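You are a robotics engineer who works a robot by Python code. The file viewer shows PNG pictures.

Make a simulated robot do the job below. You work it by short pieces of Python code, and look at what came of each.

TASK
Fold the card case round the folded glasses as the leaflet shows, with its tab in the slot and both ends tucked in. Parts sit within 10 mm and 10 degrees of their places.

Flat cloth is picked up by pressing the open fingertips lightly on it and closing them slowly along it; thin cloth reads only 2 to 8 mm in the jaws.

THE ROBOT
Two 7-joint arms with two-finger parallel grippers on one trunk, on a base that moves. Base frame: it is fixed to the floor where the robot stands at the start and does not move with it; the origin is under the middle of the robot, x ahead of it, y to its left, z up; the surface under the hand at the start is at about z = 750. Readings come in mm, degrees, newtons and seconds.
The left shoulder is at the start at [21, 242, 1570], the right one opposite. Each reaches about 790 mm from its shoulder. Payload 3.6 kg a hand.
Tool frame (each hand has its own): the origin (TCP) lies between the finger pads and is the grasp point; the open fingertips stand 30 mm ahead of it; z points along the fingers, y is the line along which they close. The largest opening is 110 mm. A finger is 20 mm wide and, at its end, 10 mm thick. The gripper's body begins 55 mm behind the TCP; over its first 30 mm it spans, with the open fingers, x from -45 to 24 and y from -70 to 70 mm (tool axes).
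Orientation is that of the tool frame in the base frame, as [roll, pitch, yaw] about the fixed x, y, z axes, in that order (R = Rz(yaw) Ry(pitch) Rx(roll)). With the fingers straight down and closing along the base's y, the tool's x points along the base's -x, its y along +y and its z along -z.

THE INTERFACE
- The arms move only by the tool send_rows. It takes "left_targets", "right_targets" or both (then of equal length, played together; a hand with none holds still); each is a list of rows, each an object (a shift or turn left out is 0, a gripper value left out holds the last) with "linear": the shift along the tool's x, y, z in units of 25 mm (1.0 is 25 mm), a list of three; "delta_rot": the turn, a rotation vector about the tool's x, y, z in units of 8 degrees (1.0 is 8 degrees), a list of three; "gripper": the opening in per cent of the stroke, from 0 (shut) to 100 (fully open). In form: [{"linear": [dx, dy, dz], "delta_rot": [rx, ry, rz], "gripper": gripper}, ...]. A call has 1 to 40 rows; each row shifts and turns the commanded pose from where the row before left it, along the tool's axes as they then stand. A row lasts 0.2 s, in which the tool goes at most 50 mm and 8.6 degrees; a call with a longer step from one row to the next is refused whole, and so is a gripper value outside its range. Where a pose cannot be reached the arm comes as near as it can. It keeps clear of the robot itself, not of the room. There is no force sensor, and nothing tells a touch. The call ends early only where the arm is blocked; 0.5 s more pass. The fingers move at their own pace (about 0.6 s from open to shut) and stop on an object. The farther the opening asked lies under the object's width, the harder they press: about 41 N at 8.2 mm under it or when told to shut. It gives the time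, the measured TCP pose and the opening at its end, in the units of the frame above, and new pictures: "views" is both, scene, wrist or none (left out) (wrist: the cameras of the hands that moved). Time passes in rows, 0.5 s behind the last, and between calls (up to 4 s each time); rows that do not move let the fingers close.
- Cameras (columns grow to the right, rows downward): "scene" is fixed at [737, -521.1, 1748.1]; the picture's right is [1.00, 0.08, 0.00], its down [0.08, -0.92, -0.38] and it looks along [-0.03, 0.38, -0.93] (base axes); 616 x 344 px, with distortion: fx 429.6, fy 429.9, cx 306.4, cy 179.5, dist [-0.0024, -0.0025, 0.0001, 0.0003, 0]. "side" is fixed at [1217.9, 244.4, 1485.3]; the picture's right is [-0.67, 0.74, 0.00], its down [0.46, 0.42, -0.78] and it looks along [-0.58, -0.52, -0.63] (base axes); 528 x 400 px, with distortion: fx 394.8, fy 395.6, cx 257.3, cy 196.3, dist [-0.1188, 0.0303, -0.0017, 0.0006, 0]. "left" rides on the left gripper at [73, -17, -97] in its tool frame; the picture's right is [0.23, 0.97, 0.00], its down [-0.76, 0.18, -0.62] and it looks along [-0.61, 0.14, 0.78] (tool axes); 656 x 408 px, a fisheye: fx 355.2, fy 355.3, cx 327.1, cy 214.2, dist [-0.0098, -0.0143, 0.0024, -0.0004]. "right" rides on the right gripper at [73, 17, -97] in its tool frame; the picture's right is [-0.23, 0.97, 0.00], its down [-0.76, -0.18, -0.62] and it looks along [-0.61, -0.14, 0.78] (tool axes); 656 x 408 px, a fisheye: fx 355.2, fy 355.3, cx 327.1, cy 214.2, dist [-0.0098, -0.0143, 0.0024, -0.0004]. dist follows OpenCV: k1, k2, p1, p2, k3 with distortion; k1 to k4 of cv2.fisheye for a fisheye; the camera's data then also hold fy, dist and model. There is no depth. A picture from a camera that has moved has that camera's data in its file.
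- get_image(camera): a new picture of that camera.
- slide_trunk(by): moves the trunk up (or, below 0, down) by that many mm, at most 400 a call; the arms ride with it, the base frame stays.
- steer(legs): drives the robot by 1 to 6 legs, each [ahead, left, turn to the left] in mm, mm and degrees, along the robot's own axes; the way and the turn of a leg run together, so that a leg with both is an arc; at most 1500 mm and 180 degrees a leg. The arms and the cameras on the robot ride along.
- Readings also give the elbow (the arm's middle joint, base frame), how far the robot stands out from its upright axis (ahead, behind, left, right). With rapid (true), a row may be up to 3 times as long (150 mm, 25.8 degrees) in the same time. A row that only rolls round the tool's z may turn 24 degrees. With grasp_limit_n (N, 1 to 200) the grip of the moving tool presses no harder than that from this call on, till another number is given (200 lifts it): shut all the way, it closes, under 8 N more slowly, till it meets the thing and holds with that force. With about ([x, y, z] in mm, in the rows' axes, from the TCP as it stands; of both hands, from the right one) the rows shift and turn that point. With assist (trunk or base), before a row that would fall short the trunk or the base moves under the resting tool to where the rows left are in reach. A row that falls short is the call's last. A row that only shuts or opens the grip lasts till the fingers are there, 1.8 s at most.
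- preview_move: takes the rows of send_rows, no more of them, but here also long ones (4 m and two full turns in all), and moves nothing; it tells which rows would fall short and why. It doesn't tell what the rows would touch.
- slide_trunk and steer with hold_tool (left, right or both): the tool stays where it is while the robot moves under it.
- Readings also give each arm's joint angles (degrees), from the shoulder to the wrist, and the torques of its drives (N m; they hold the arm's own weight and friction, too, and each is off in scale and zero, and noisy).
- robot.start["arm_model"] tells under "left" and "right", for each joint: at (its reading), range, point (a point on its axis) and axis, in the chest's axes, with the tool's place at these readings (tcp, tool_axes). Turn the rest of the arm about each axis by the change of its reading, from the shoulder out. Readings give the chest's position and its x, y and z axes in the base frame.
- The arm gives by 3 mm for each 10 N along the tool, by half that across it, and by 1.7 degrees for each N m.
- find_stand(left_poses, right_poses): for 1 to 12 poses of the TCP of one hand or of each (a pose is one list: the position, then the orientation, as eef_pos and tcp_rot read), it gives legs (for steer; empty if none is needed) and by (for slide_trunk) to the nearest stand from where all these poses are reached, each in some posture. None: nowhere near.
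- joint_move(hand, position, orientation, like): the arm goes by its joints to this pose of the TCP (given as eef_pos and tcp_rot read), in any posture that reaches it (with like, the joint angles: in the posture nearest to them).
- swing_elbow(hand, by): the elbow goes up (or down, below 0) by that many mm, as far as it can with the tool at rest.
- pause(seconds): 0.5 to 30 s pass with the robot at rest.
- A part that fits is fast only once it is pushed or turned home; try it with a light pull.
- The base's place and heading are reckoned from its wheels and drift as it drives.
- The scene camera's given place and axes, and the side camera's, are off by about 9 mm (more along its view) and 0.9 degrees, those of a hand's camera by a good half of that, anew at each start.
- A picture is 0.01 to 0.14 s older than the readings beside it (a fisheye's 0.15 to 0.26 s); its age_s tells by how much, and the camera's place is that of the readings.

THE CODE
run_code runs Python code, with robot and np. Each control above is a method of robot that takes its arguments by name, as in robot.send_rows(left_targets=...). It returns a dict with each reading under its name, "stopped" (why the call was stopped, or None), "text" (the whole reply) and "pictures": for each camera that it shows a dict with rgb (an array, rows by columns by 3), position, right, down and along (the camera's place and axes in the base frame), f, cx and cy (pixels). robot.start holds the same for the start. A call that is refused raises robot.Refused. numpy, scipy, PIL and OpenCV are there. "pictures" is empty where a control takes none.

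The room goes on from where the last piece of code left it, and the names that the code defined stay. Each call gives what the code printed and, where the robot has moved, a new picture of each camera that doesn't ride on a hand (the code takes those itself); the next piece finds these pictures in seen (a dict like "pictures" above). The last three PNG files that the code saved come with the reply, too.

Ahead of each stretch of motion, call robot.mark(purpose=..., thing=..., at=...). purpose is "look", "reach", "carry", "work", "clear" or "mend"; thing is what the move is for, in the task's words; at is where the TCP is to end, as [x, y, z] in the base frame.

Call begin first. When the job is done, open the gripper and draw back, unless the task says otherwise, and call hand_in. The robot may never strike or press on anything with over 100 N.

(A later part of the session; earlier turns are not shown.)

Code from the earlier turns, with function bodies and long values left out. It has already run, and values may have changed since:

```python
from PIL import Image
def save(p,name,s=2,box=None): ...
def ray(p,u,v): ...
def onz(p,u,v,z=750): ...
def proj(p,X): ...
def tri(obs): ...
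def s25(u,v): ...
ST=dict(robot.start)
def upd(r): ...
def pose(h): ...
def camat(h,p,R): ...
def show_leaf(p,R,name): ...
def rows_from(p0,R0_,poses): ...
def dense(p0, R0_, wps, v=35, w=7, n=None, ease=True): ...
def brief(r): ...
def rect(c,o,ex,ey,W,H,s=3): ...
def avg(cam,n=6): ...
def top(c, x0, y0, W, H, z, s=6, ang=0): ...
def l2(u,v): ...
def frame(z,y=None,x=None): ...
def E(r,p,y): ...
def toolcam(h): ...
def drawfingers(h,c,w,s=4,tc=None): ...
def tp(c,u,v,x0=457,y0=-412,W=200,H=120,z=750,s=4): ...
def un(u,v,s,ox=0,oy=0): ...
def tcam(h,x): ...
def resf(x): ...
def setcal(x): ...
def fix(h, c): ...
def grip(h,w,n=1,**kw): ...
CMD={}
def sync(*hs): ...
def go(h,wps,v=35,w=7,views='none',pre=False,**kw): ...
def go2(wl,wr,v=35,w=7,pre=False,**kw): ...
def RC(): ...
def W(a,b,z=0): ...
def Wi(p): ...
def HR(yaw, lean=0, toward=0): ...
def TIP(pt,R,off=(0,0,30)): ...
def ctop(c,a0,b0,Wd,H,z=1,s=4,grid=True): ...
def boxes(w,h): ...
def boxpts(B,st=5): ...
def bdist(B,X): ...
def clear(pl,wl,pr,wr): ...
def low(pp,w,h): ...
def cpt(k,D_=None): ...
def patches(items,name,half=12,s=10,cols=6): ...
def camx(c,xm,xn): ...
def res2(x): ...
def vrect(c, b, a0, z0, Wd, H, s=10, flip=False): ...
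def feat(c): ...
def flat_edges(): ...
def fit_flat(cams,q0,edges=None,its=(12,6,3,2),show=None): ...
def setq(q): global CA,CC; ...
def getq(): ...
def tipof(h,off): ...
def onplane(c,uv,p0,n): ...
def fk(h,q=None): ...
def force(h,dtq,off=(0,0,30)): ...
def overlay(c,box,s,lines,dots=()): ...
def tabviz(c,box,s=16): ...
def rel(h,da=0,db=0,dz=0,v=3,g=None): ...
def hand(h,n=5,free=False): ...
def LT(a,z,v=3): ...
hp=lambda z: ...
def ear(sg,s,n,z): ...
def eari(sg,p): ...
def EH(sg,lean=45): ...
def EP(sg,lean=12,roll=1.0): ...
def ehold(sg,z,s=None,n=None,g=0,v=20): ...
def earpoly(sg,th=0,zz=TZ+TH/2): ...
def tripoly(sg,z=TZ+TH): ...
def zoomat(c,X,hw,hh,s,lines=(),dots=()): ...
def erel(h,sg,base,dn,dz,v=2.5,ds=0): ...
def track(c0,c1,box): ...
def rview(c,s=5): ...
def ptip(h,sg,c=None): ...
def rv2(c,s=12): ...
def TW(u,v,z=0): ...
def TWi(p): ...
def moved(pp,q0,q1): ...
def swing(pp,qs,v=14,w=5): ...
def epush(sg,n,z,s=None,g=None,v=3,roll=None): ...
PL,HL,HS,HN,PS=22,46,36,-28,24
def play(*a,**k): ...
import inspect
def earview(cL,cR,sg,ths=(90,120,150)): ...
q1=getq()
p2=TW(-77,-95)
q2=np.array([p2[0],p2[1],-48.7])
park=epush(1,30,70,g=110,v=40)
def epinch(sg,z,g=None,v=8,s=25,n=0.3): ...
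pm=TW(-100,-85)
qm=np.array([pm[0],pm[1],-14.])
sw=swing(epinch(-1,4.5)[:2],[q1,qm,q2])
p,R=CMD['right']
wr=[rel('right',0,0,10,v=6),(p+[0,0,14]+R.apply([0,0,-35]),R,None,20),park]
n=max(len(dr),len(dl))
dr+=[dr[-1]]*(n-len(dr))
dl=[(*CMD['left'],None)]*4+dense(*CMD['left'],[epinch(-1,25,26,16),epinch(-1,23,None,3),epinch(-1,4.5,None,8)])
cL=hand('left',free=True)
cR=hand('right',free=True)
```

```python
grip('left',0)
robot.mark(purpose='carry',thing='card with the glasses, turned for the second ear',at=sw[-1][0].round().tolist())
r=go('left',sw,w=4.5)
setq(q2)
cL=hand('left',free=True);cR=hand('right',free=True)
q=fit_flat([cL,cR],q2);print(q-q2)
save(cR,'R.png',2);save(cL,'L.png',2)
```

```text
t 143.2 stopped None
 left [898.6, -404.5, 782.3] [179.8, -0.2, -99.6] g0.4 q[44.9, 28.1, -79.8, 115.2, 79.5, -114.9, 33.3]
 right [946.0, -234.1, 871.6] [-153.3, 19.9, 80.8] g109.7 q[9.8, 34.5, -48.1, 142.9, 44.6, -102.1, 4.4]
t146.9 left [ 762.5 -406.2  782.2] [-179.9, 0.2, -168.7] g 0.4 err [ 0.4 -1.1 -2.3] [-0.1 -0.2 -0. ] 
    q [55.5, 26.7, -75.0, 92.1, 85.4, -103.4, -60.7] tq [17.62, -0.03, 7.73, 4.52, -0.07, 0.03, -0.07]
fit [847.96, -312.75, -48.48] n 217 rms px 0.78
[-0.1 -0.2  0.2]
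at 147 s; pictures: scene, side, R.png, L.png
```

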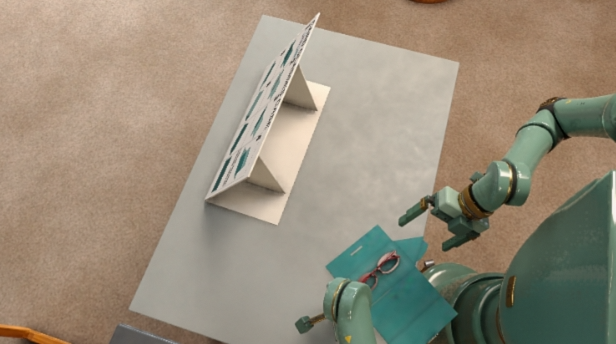

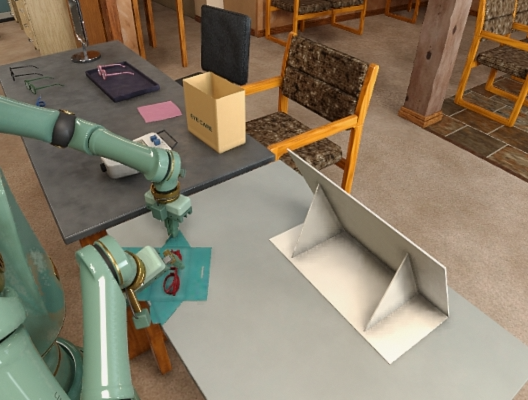

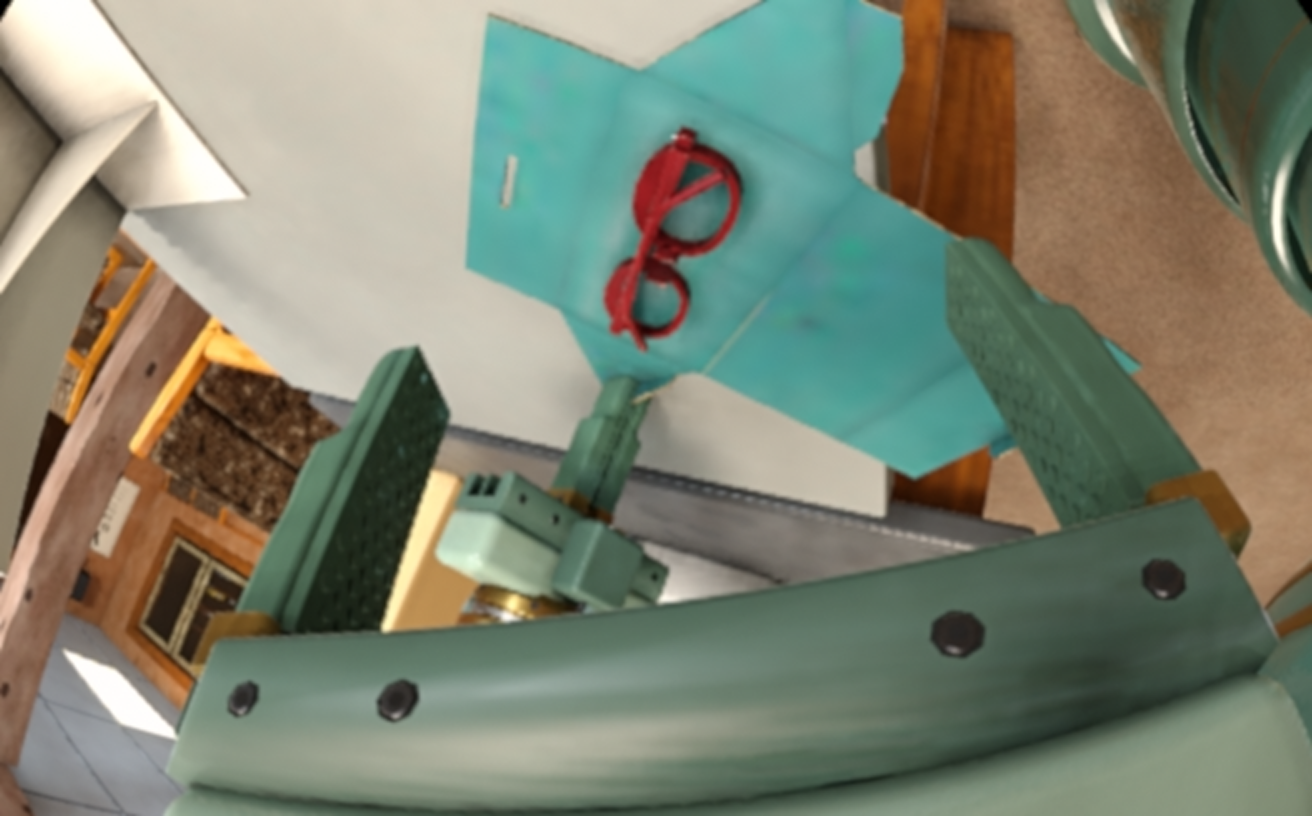

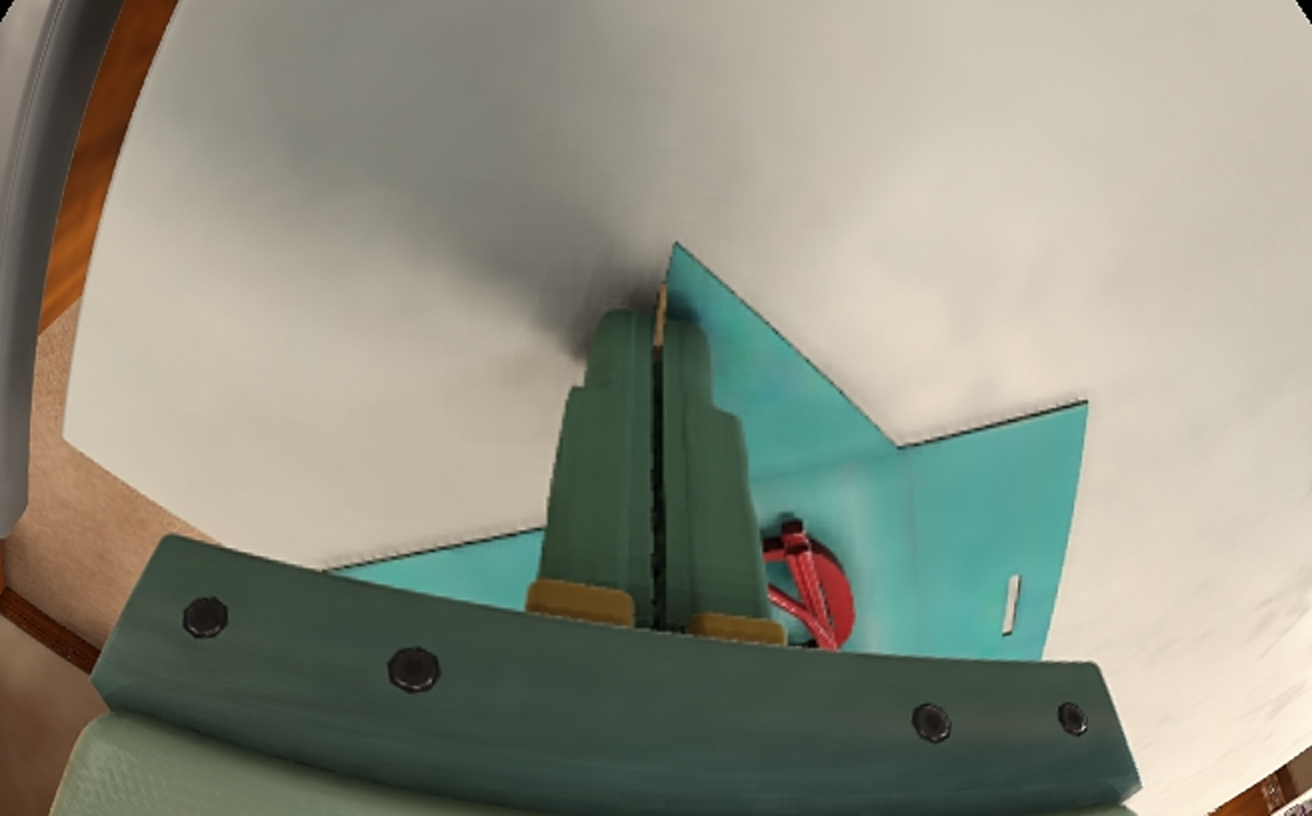

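```python
setq(q)
Image.fromarray(ctop(cR,10,40,220,240,z=1.8,s=4)).save('E1.png')
e=[(ear(1,s,n,0.7)) for s,n in((70,0),(0,0))]
Image.fromarray(zoomat(cR,W(*ear(1,50,0,1)),80,70,6,[(earpoly(1,0),(255,255,0)),([TW(6,-150,.7),TW(6,100,.7)],(255,0,0)),([TW(12,-150,.7),TW(12,100,.7)],(0,0,255))])).save('E2.png')
for s,n in((9,0),(15.8,15),(32.4,15),(57.3,7.4),(64.5,0)):print(s,n,TWi(W(*ear(1,s,n,0))))
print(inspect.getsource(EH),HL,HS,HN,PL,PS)
```

```text
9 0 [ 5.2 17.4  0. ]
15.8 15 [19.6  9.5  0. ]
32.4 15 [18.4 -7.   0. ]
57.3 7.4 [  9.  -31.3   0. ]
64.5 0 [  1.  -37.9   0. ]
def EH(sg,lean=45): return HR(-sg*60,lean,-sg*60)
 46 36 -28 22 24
at 147 s; pictures: E1.png, E2.png
```

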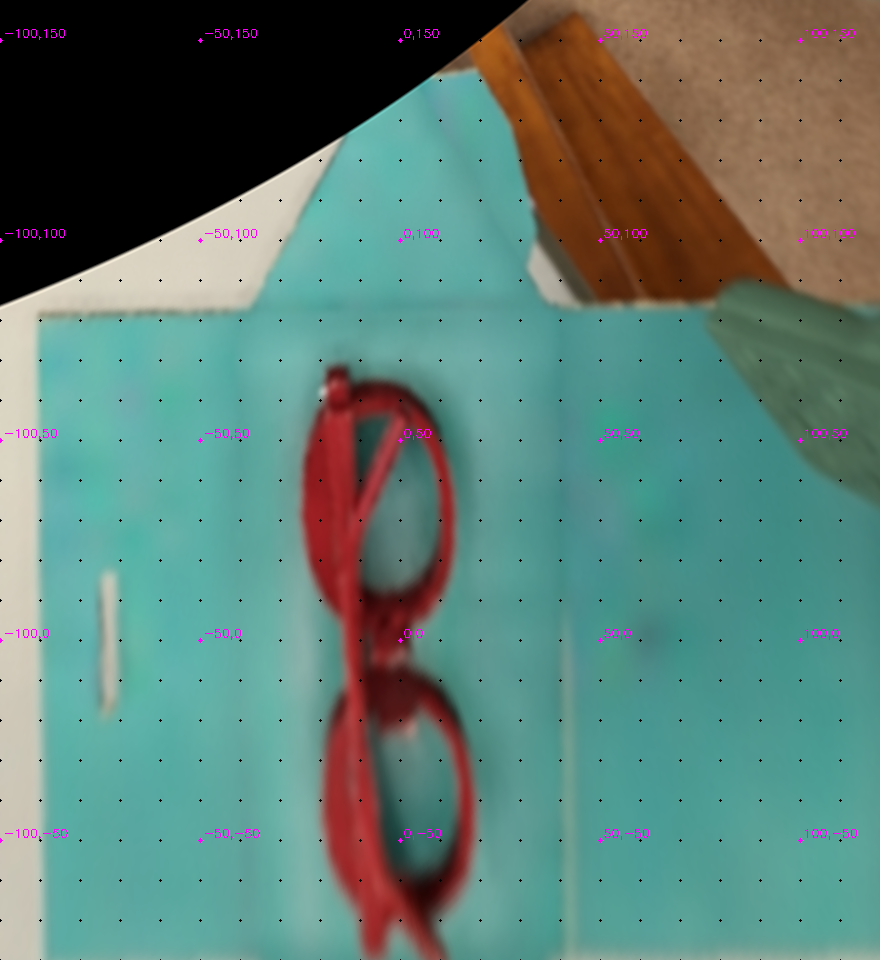

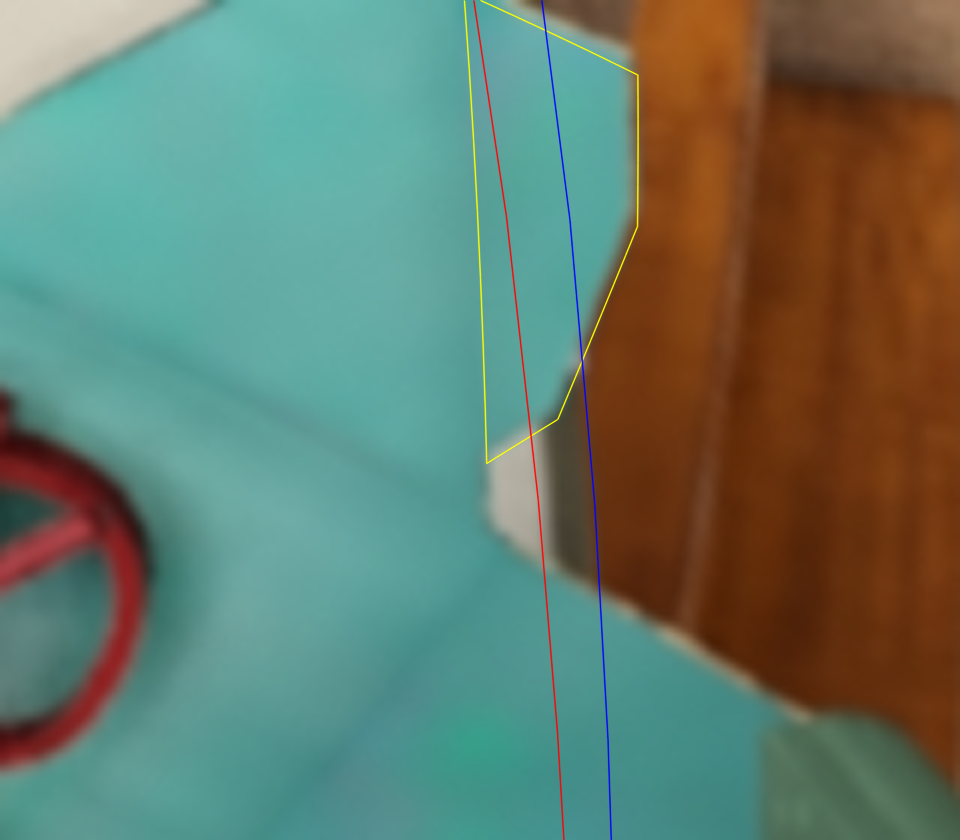

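```python
h=ehold(1,0)
hpre=(h[0]+[0,0,22]+h[1].apply([0,0,-40]),h[1],0,35)
wl=[rel('left',0,0,25,v=12),(W(10,-85,95),HR(-105,10,-60),0,35),hpre,ehold(1,9,v=20),ehold(1,-7,v=5)]
dl=dense(*CMD['left'],wl)
wr=[epush(1,24,30,v=14),epush(1,19,-6,v=10)]
dr=[(*CMD['right'],None)]*(len(dl)-7)+dense(*CMD['right'],wr)
n=max(len(dr),len(dl));dl+=[dl[-1]]*(n-len(dl));dr+=[dr[-1]]*(n-len(dr))
GL=np.array([W(a,b,z) for a in(-20,0,20) for b in np.linspace(-70,70,8) for z in(12,26)])
def gclear(pp,w,h): return round(float(bdist(boxes(w,h),pp[1].inv().apply(GL-pp[0])).min()),0)
for a,b in zip(dl,dr): print(clear(a[:2],0,b[:2],110).min(),min(low(a[:2],0,'left')),low(a[:2],0,'left')[3],gclear(a[:2],10,'left'),Wi(a[0]).round(),low(b[:2],110,'right')[4:])
r=play(dl,dr,pre=True)
```

```text
123.0 10.4 122.4 35.0 [  12. -126.   40.] [65.8, 80.5, 116.5, 134.6]
124.0 22.1 134.1 39.0 [  12. -126.   52.] [65.8, 80.5, 116.5, 134.6]
122.0 34.2 144.1 35.0 [  12. -120.   65.] [65.8, 80.5, 116.5, 134.6]
115.0 46.8 150.7 29.0 [  11. -105.   78.] [65.8, 80.5, 116.5, 134.6]
112.0 59.5 156.7 37.0 [ 10. -89.  91.] [65.8, 80.5, 116.5, 134.6]
107.0 61.1 149.6 35.0 [ 10. -72.  94.] [65.8, 80.5, 116.5, 134.6]
101.0 58.8 137.3 33.0 [ 11. -54.  91.] [65.8, 80.5, 116.5, 134.6]
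94.0 56.7 125.1 30.0 [ 12. -36.  89.] [65.8, 80.5, 116.5, 134.6]
87.0 54.8 113.0 28.0 [ 12. -18.  87.] [65.8, 80.5, 116.5, 134.6]
79.0 53.3 101.1 27.0 [13. -0. 85.] [65.8, 80.5, 116.5, 134.6]
71.0 52.0 89.6 26.0 [14. 18. 83.] [65.8, 80.5, 116.5, 134.6]
61.0 51.0 78.7 25.0 [14. 36. 81.] [65.8, 80.5, 116.5, 134.6]
54.0 50.2 68.5 24.0 [15. 54. 79.] [65.8, 80.5, 116.5, 134.6]
46.0 43.2 56.3 18.0 [13. 68. 71.] [59.2, 74.0, 109.9, 128.1]
34.0 27.2 40.2 13.0 [ 7. 78. 55.] [46.2, 60.9, 96.9, 115.0]
22.0 11.2 24.2 5.0 [ 2. 88. 39.] [33.1, 47.8, 83.8, 101.9]
23.0 4.8 17.8 5.0 [ 1. 89. 33.] [21.6, 36.4, 72.3, 90.5]
23.0 -0.1 12.9 2.0 [ 1. 89. 28.] [12.3, 27.0, 63.0, 81.1]
20.0 -5.0 8.0 0.0 [ 1. 89. 23.] [2.9, 17.7, 53.6, 71.8]
17.0 -7.0 6.1 0.0 [ 1. 89. 21.] [-6.5, 8.3, 44.2, 62.4]
16.0 -7.0 6.1 0.0 [ 1. 89. 21.] [-10.2, 4.5, 40.5, 58.6]
PRE: every row is in reach
at 147 s; pictures: scene, side
```

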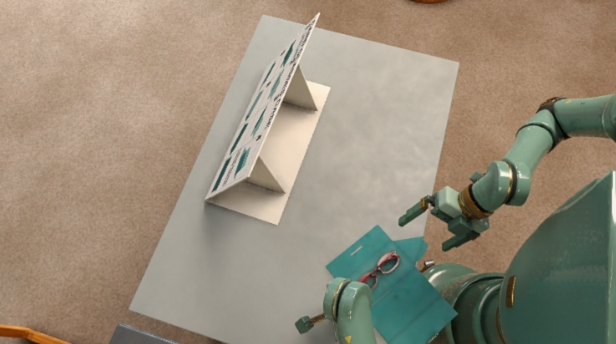

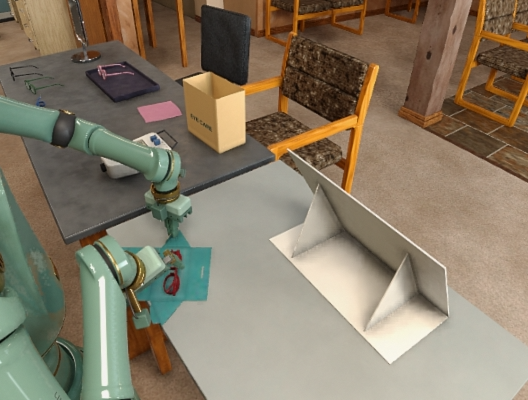

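```python
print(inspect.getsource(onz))
hh=ehold(1,1.8)
for uv in((361.5,90),(342,67),(352,73)):
  for z in(12,18,25,30):
    X=onz(cR,uv,750+z);X=np.array(X).reshape(-1,3);print(uv,z,Wi(X[0]).round(),bdist(boxes(0,'left'),hh[1].inv().apply(X-hh[0])).min().round(1))
```

```text
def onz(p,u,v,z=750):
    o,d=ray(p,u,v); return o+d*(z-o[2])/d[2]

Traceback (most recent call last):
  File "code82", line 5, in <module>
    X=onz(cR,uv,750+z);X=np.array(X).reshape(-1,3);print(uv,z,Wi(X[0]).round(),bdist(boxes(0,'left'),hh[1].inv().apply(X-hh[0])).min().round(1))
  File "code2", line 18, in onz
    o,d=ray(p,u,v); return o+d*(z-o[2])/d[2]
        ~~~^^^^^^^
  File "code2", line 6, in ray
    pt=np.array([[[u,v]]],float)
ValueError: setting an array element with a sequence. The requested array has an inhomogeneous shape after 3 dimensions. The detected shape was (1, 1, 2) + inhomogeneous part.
at 147 s; pictures: none, as the robot has not moved
```

```python
for uv in((361.5,90),(342,67),(352,73)):
  for z in(12,18,25,30):
    X=onz(cR,*uv,750+z)[None];print(uv,z,Wi(X[0]).round(),bdist(boxes(0,'left'),hh[1].inv().apply(X-hh[0])).min().round(1))
```

```text
(361.5, 90) 12 [ 1. 64. 12.] 17.1
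(361.5, 90) 18 [ 1. 70. 18.] 8.8
(361.5, 90) 25 [ 0. 78. 25.] 0.0
(361.5, 90) 30 [-0. 83. 30.] 0.0
(342, 67) 12 [-16.  75.  12.] 6.2
(342, 67) 18 [-16.  81.  18.] 1.7
(342, 67) 25 [-16.  88.  25.] 0.7
(342, 67) 30 [-16.  93.  30.] 0.3
(352, 73) 12 [-9. 74. 12.] 7.3
(352, 73) 18 [-9. 80. 18.] 0.0
(352, 73) 25 [-9. 87. 25.] 0.0
(352, 73) 30 [-10.  92.  30.] 0.0
at 147 s; pictures: none, as the robot has not moved
```

```python
robot.mark(purpose='clear',thing='first ear',at=rel('left',0,0,25)[0].round().tolist())
grip('left',22)
robot.mark(purpose='reach',thing='second end triangle, to hold it down',at=ehold(1,0)[0].round().tolist())
r=go('left',[rel('left',0,0,25,v=12),(W(10,-85,95),HR(-105,10,-60),0,35),hpre])
cR0=cR;cL=hand('left',free=True);cR=hand('right',free=True)
q=fit_flat([cL,cR],getq());print(q-getq())
save(cL,'L.png',2);save(cR,'R.png',2)
```

```text
t 147.5 stopped None
 left [763.0, -405.2, 782.1] [-180.0, 0.2, -168.7] g22.2 q[55.4, 26.7, -75.1, 92.1, 85.3, -103.4, -60.7]
 right [946.0, -234.1, 871.5] [-153.2, 19.9, 80.7] g109.7 q[9.8, 34.5, -48.1, 142.9, 44.6, -102.1, 4.3]
t150.9 left [ 907.7 -282.7  826.8] [-179.9, 46.1, -108.2] g 0.0 err [ 1.3 -1.  -1. ] [ 0.1 -0.1  0.2] 
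    q [31.9, 24.9, -61.3, 109.4, 77.7, -69.2, -16.6] tq [11.72, -0.59, 5.77, 7.27, 0.43, 0.77, 0.0]
fit [851.46, -310.49, -49.35] n 155 rms px 0.73
[ 3.5  2.3 -0.9]
at 151 s; pictures: scene, side, L.png, R.png
```

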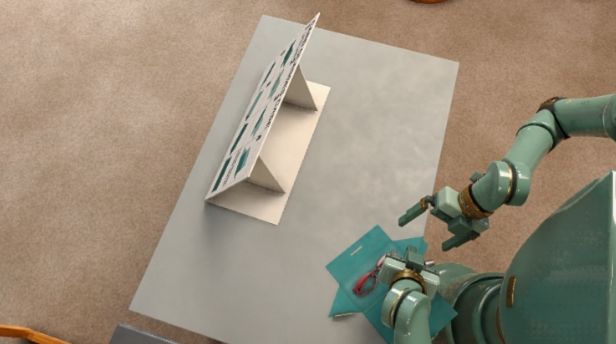

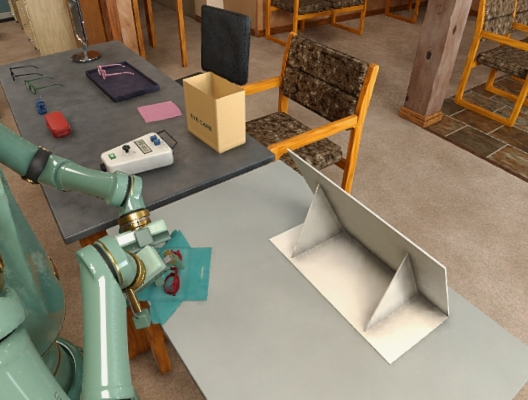

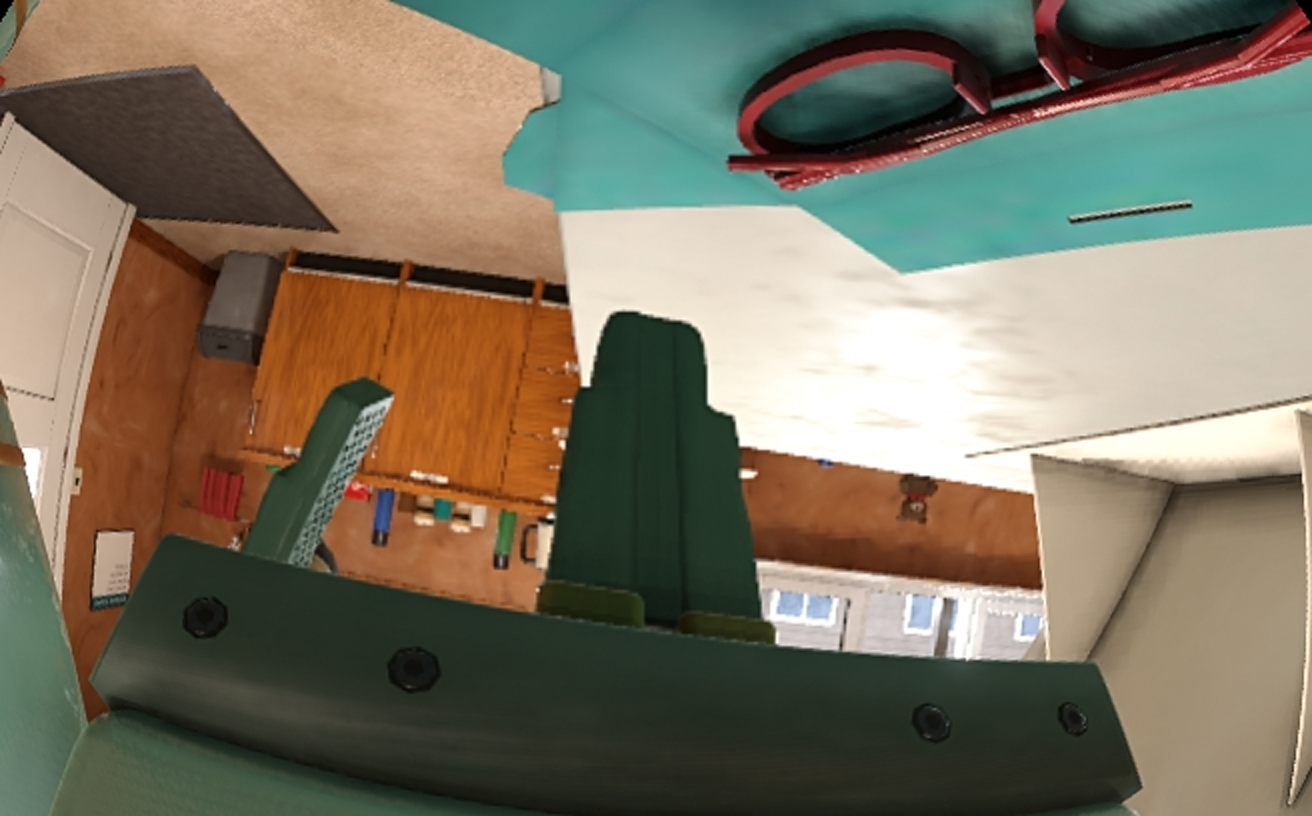

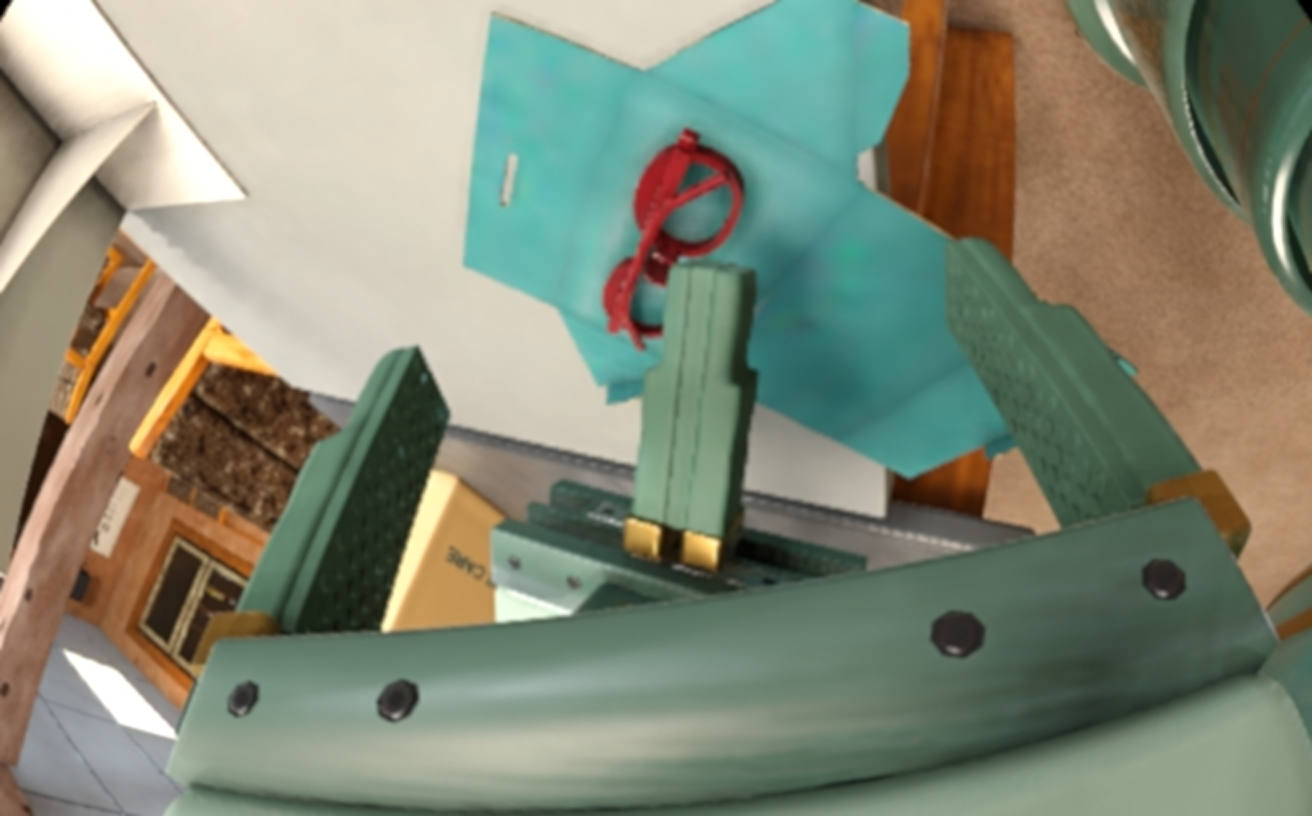

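```python
qR=fit_flat([cR],getq());qL=fit_flat([cL],getq());qR0=fit_flat([cR0],getq())
setq(q)
for a,b in(((365,81.5),(362.3,89.5)),((393,92),(344.5,66))):
    X=tri([(cL,*a),(cR,*b)]);print(X)
Image.fromarray(np.hstack([zoomat(c,W(*ear(1,40,-10,1)),75,70,4,[(earpoly(1,0),(255,255,0)),(tripoly(1),(255,255,255))]) for c in(cL,cR)])).save('E2.png')
```

```text
fit [848.63, -313.02, -48.45] n 138 rms px 0.31
fit [853.7, -308.67, -46.8] n 91 rms px 0.97
fit [848.77, -312.89, -47.52] n 123 rms px 0.32
(array([ 900.8, -268.6,  765.1]), [0.8, 0.8])
(array([ 891.4, -252.4,  758.9]), [1.6, 1.6])
at 151 s; pictures: E2.png
```

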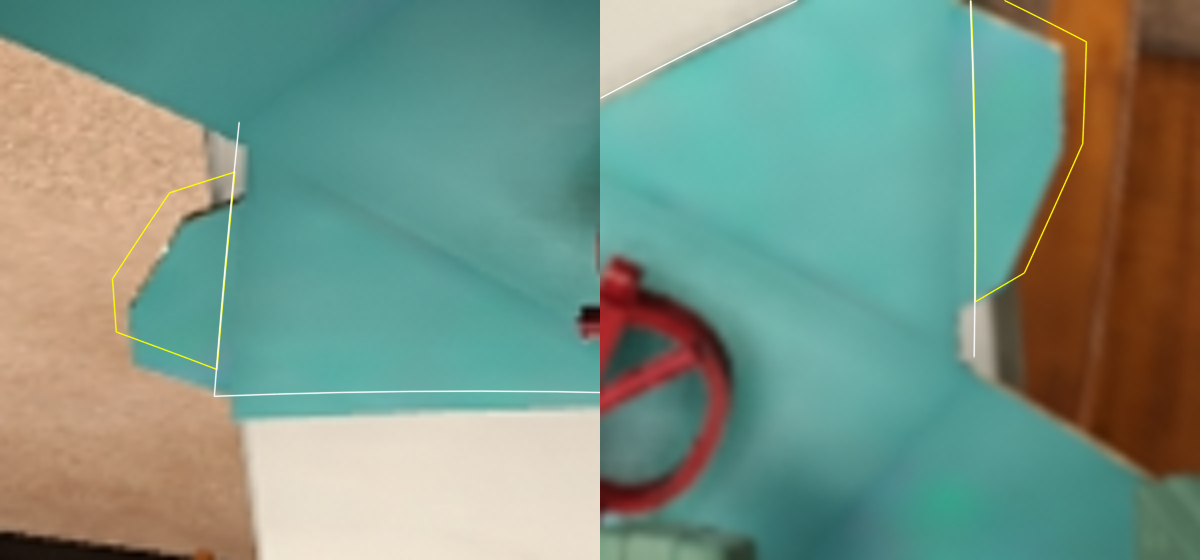

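```python
setq(qR)
tqL=np.array(ST['left_joint torques'])
dl=dense(*CMD['left'],[ehold(1,9,v=18),ehold(1,-6,v=5)])
dr=dense(*CMD['right'],[epush(1,24,30,v=14),epush(1,18.5,-6,v=10)])
robot.mark(purpose='reach',thing='second ear, finger under its edge',at=epush(1,18.5,-6)[0].round().tolist())
r=play(dl,dr)
cL=hand('left');cR=hand('right',free=True)
print(ptip('right',1,cR),eari(1,tipof('left',(10,0,30))),force('left',np.array(ST['left_joint torques'])-tqL))
def earview(cL,cR,sg,ths=(90,120,150)):
    cols=[(255,0,0),(255,255,0),(255,0,255)]
    L=[(earpoly(sg,t),c) for t,c in zip(ths,cols)]
    Image.fromarray(np.hstack([zoomat(c,W(*ear(sg,30,0,5)),50,70,6,L+[(tripoly(sg),(255,255,255))]) for c in(cL,cR)])).save('E2.png')
earview(cL,cR,1,(0,));save(cR,'R.png',2)
```

```text
t152.7 left [ 916.5 -256.1  779.3] [179.7, 47.0, -108.5] g 0.0 err [ 0.3 -1.5  7.3] [ 1.  -0.1  0.2] 
    q [28.6, 18.5, -62.1, 98.1, 74.1, -63.0, -26.0] tq [4.39, 3.68, -0.22, -1.68, -1.78, -2.09, -0.09]
t152.7 right [ 936.3 -229.2  794.9] [-153.1, 20.0, 81.2] g 109.7 err [ 1.6  1.4 -0.9] [-0.1  0.2 -0.1] 
    q [7.7, 36.6, -51.4, 129.1, 32.6, -80.2, -5.1] tq [4.23, 2.58, 2.98, 6.05, -0.29, 0.31, -0.11]
[23.1 19.3 -6.1] [ 36.8 -27.4   1.5] [ 4.3 -5.5 28.9]
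at 153 s; pictures: scene, side, E2.png, R.png
```

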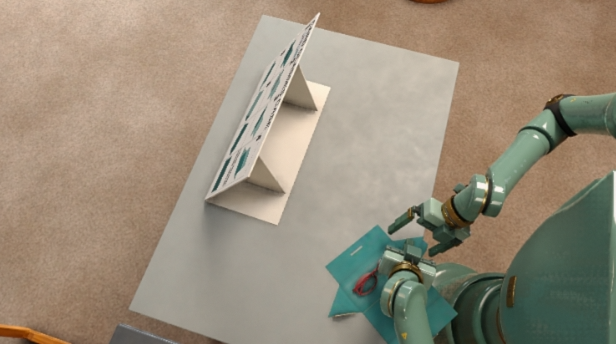

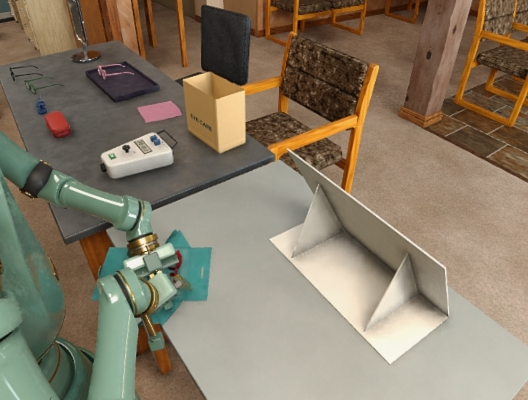

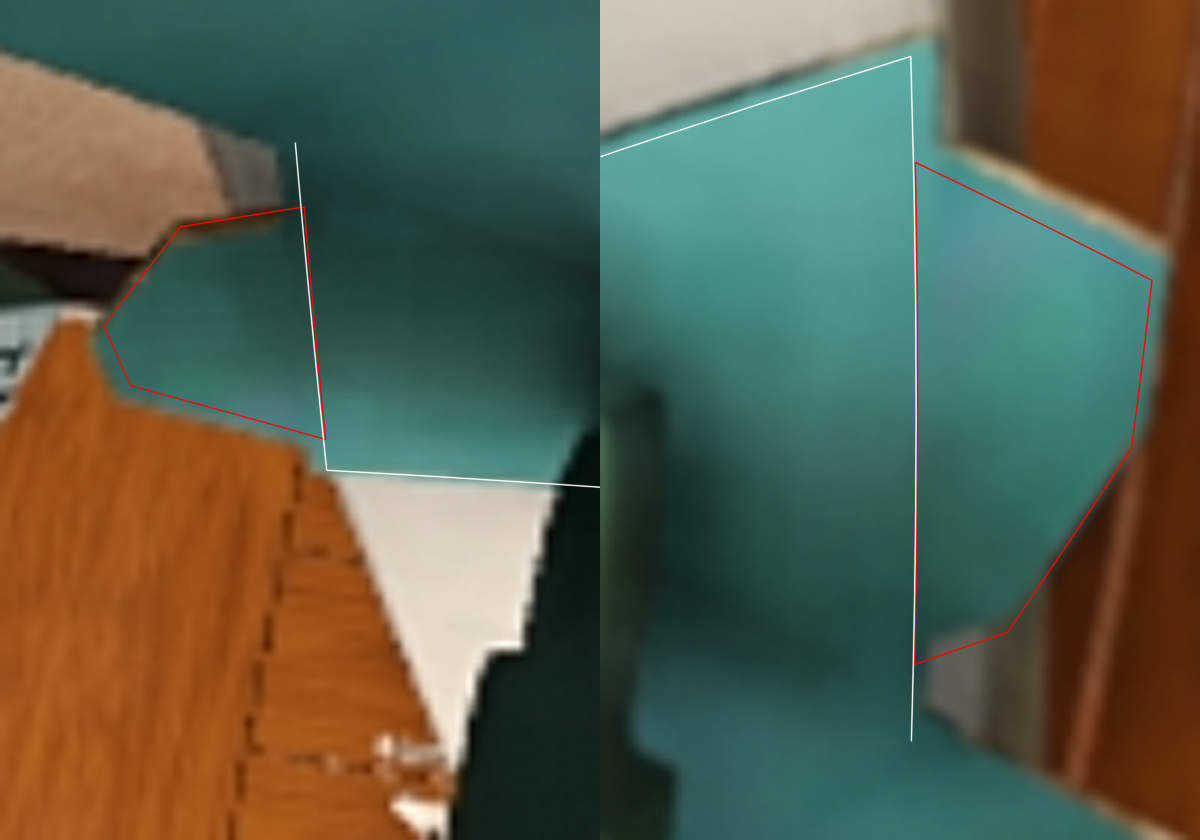

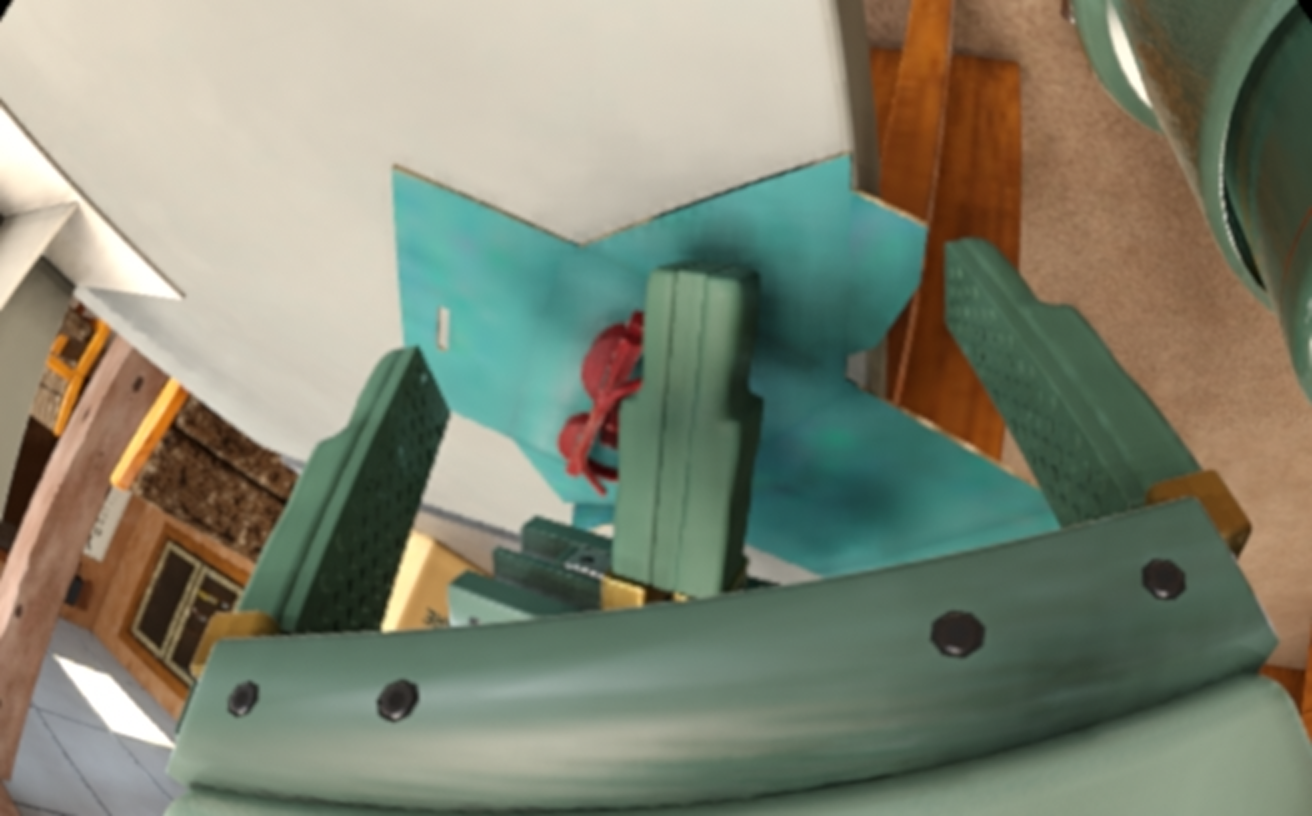

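```python
robot.mark(purpose='work',thing='second ear of the card case',at=epush(1,-10.5,2.8,roll=7)[0].round().tolist())
r=go('right',[epush(1,12.5,-6,v=4),epush(1,10,-0.5,v=3.5),epush(1,6,5.5,v=3.5),epush(1,2,9.5,roll=20,v=3.5),epush(1,-2.5,10.5,roll=10,v=3.5)],w=4)
cL=hand('left');cR=hand('right')
print(ptip('right',1,cR));earview(cL,cR,1,(90,105,120))
```

```text
t155.8 right [ 904.9 -218.4  801.5] [-169.4, 21.6, 75.3] g 109.7 err [1.7 1.7 0.4] [ 0.  -0.2 -0.2] 
    q [19.2, 33.8, -47.5, 121.5, 62.1, -92.8, -3.3] tq [7.75, 2.55, 4.44, 5.02, -0.41, 0.27, -0.2]
[23.1 -1.1 11.1]
at 156 s; pictures: scene, side, E2.png
```

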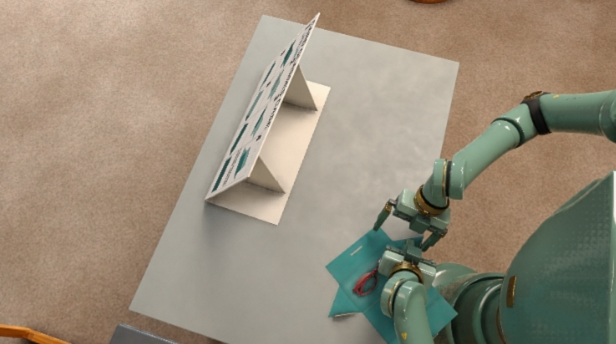

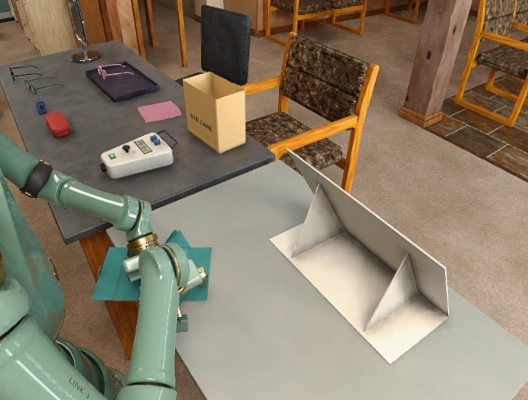

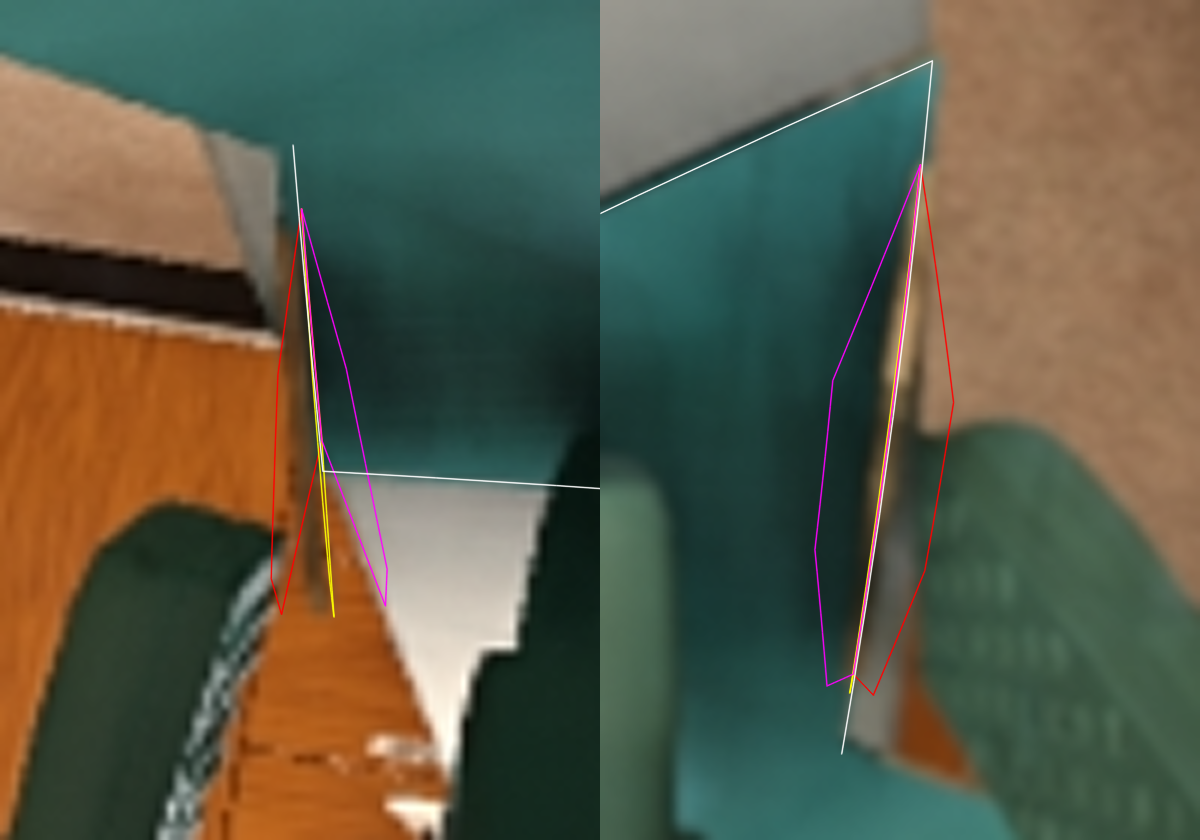

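```python
r=go('right',[epush(1,-7.5,7,roll=6,v=4),epush(1,-10.6,1.6,roll=5,v=3)],w=4)
cL=hand('left');cR=hand('right')
print(ptip('right',1,cR));earview(cL,cR,1,(150,165,178))
```

```text
t157.3 right [ 893.4 -215.1  787.8] [-174.5, 22.0, 73.3] g 109.7 err [ 1.   1.4 -0. ] [-0.1  0.1 -0.3] 
    q [22.1, 32.7, -47.3, 115.5, 68.5, -93.0, -5.3] tq [8.79, 2.76, 4.41, 3.49, -0.51, -0.01, -0.29]
[22.  -9.7  2.5]
at 157 s; pictures: scene, side, E2.png
```

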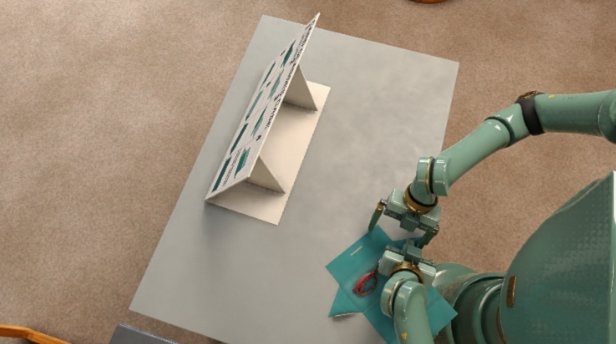

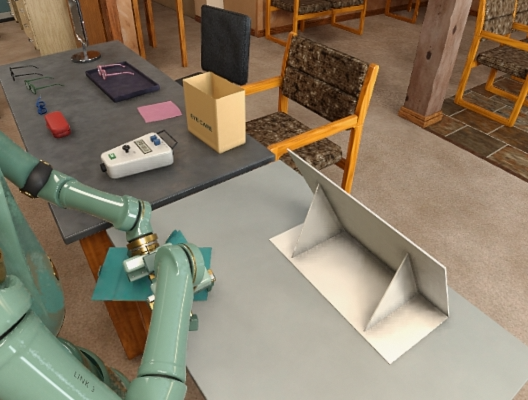

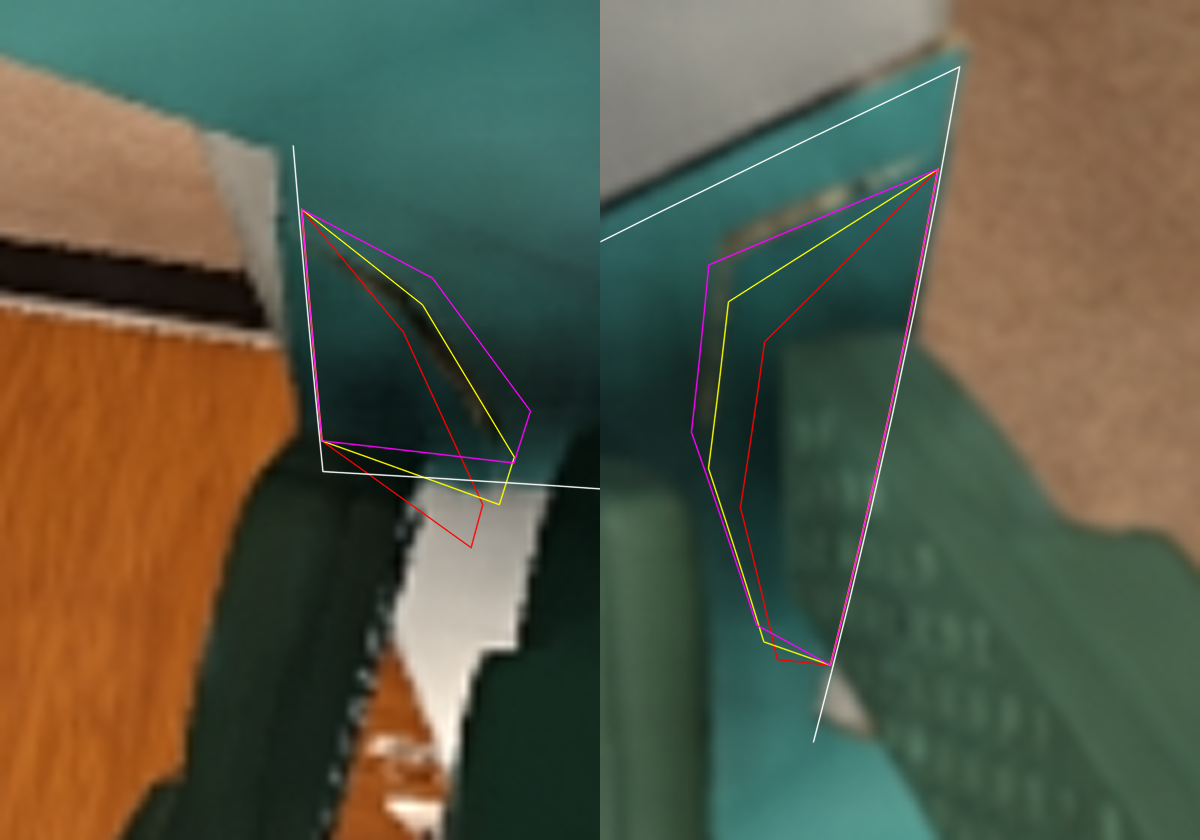

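```python
robot.mark(purpose='clear',thing='second ear of the card case',at=epush(1,8,24,roll=1)[0].round().tolist())
r=go('right',[epush(1,-5,11,roll=5,v=7),epush(1,8,24,roll=1,v=10)])
cL=hand('left');cR=hand('right',free=True)
print(ptip('right',1,cR));earview(cL,cR,1,(80,90,100));save(cR,'R.png',2)
```

```text
t158.7 right [ 909.1 -220.7  806.5] [-178.7, 22.0, 71.7] g 109.7 err [ 1.4  0.9 -0. ] [ 0.1  0.2 -0.3] 
    q [23.5, 33.9, -48.0, 119.0, 74.8, -98.1, 0.7] tq [8.27, 2.68, 4.47, 4.59, 0.16, 0.34, -0.17]
[23.7  8.1 23.9]
at 159 s; pictures: scene, side, E2.png, R.png
```

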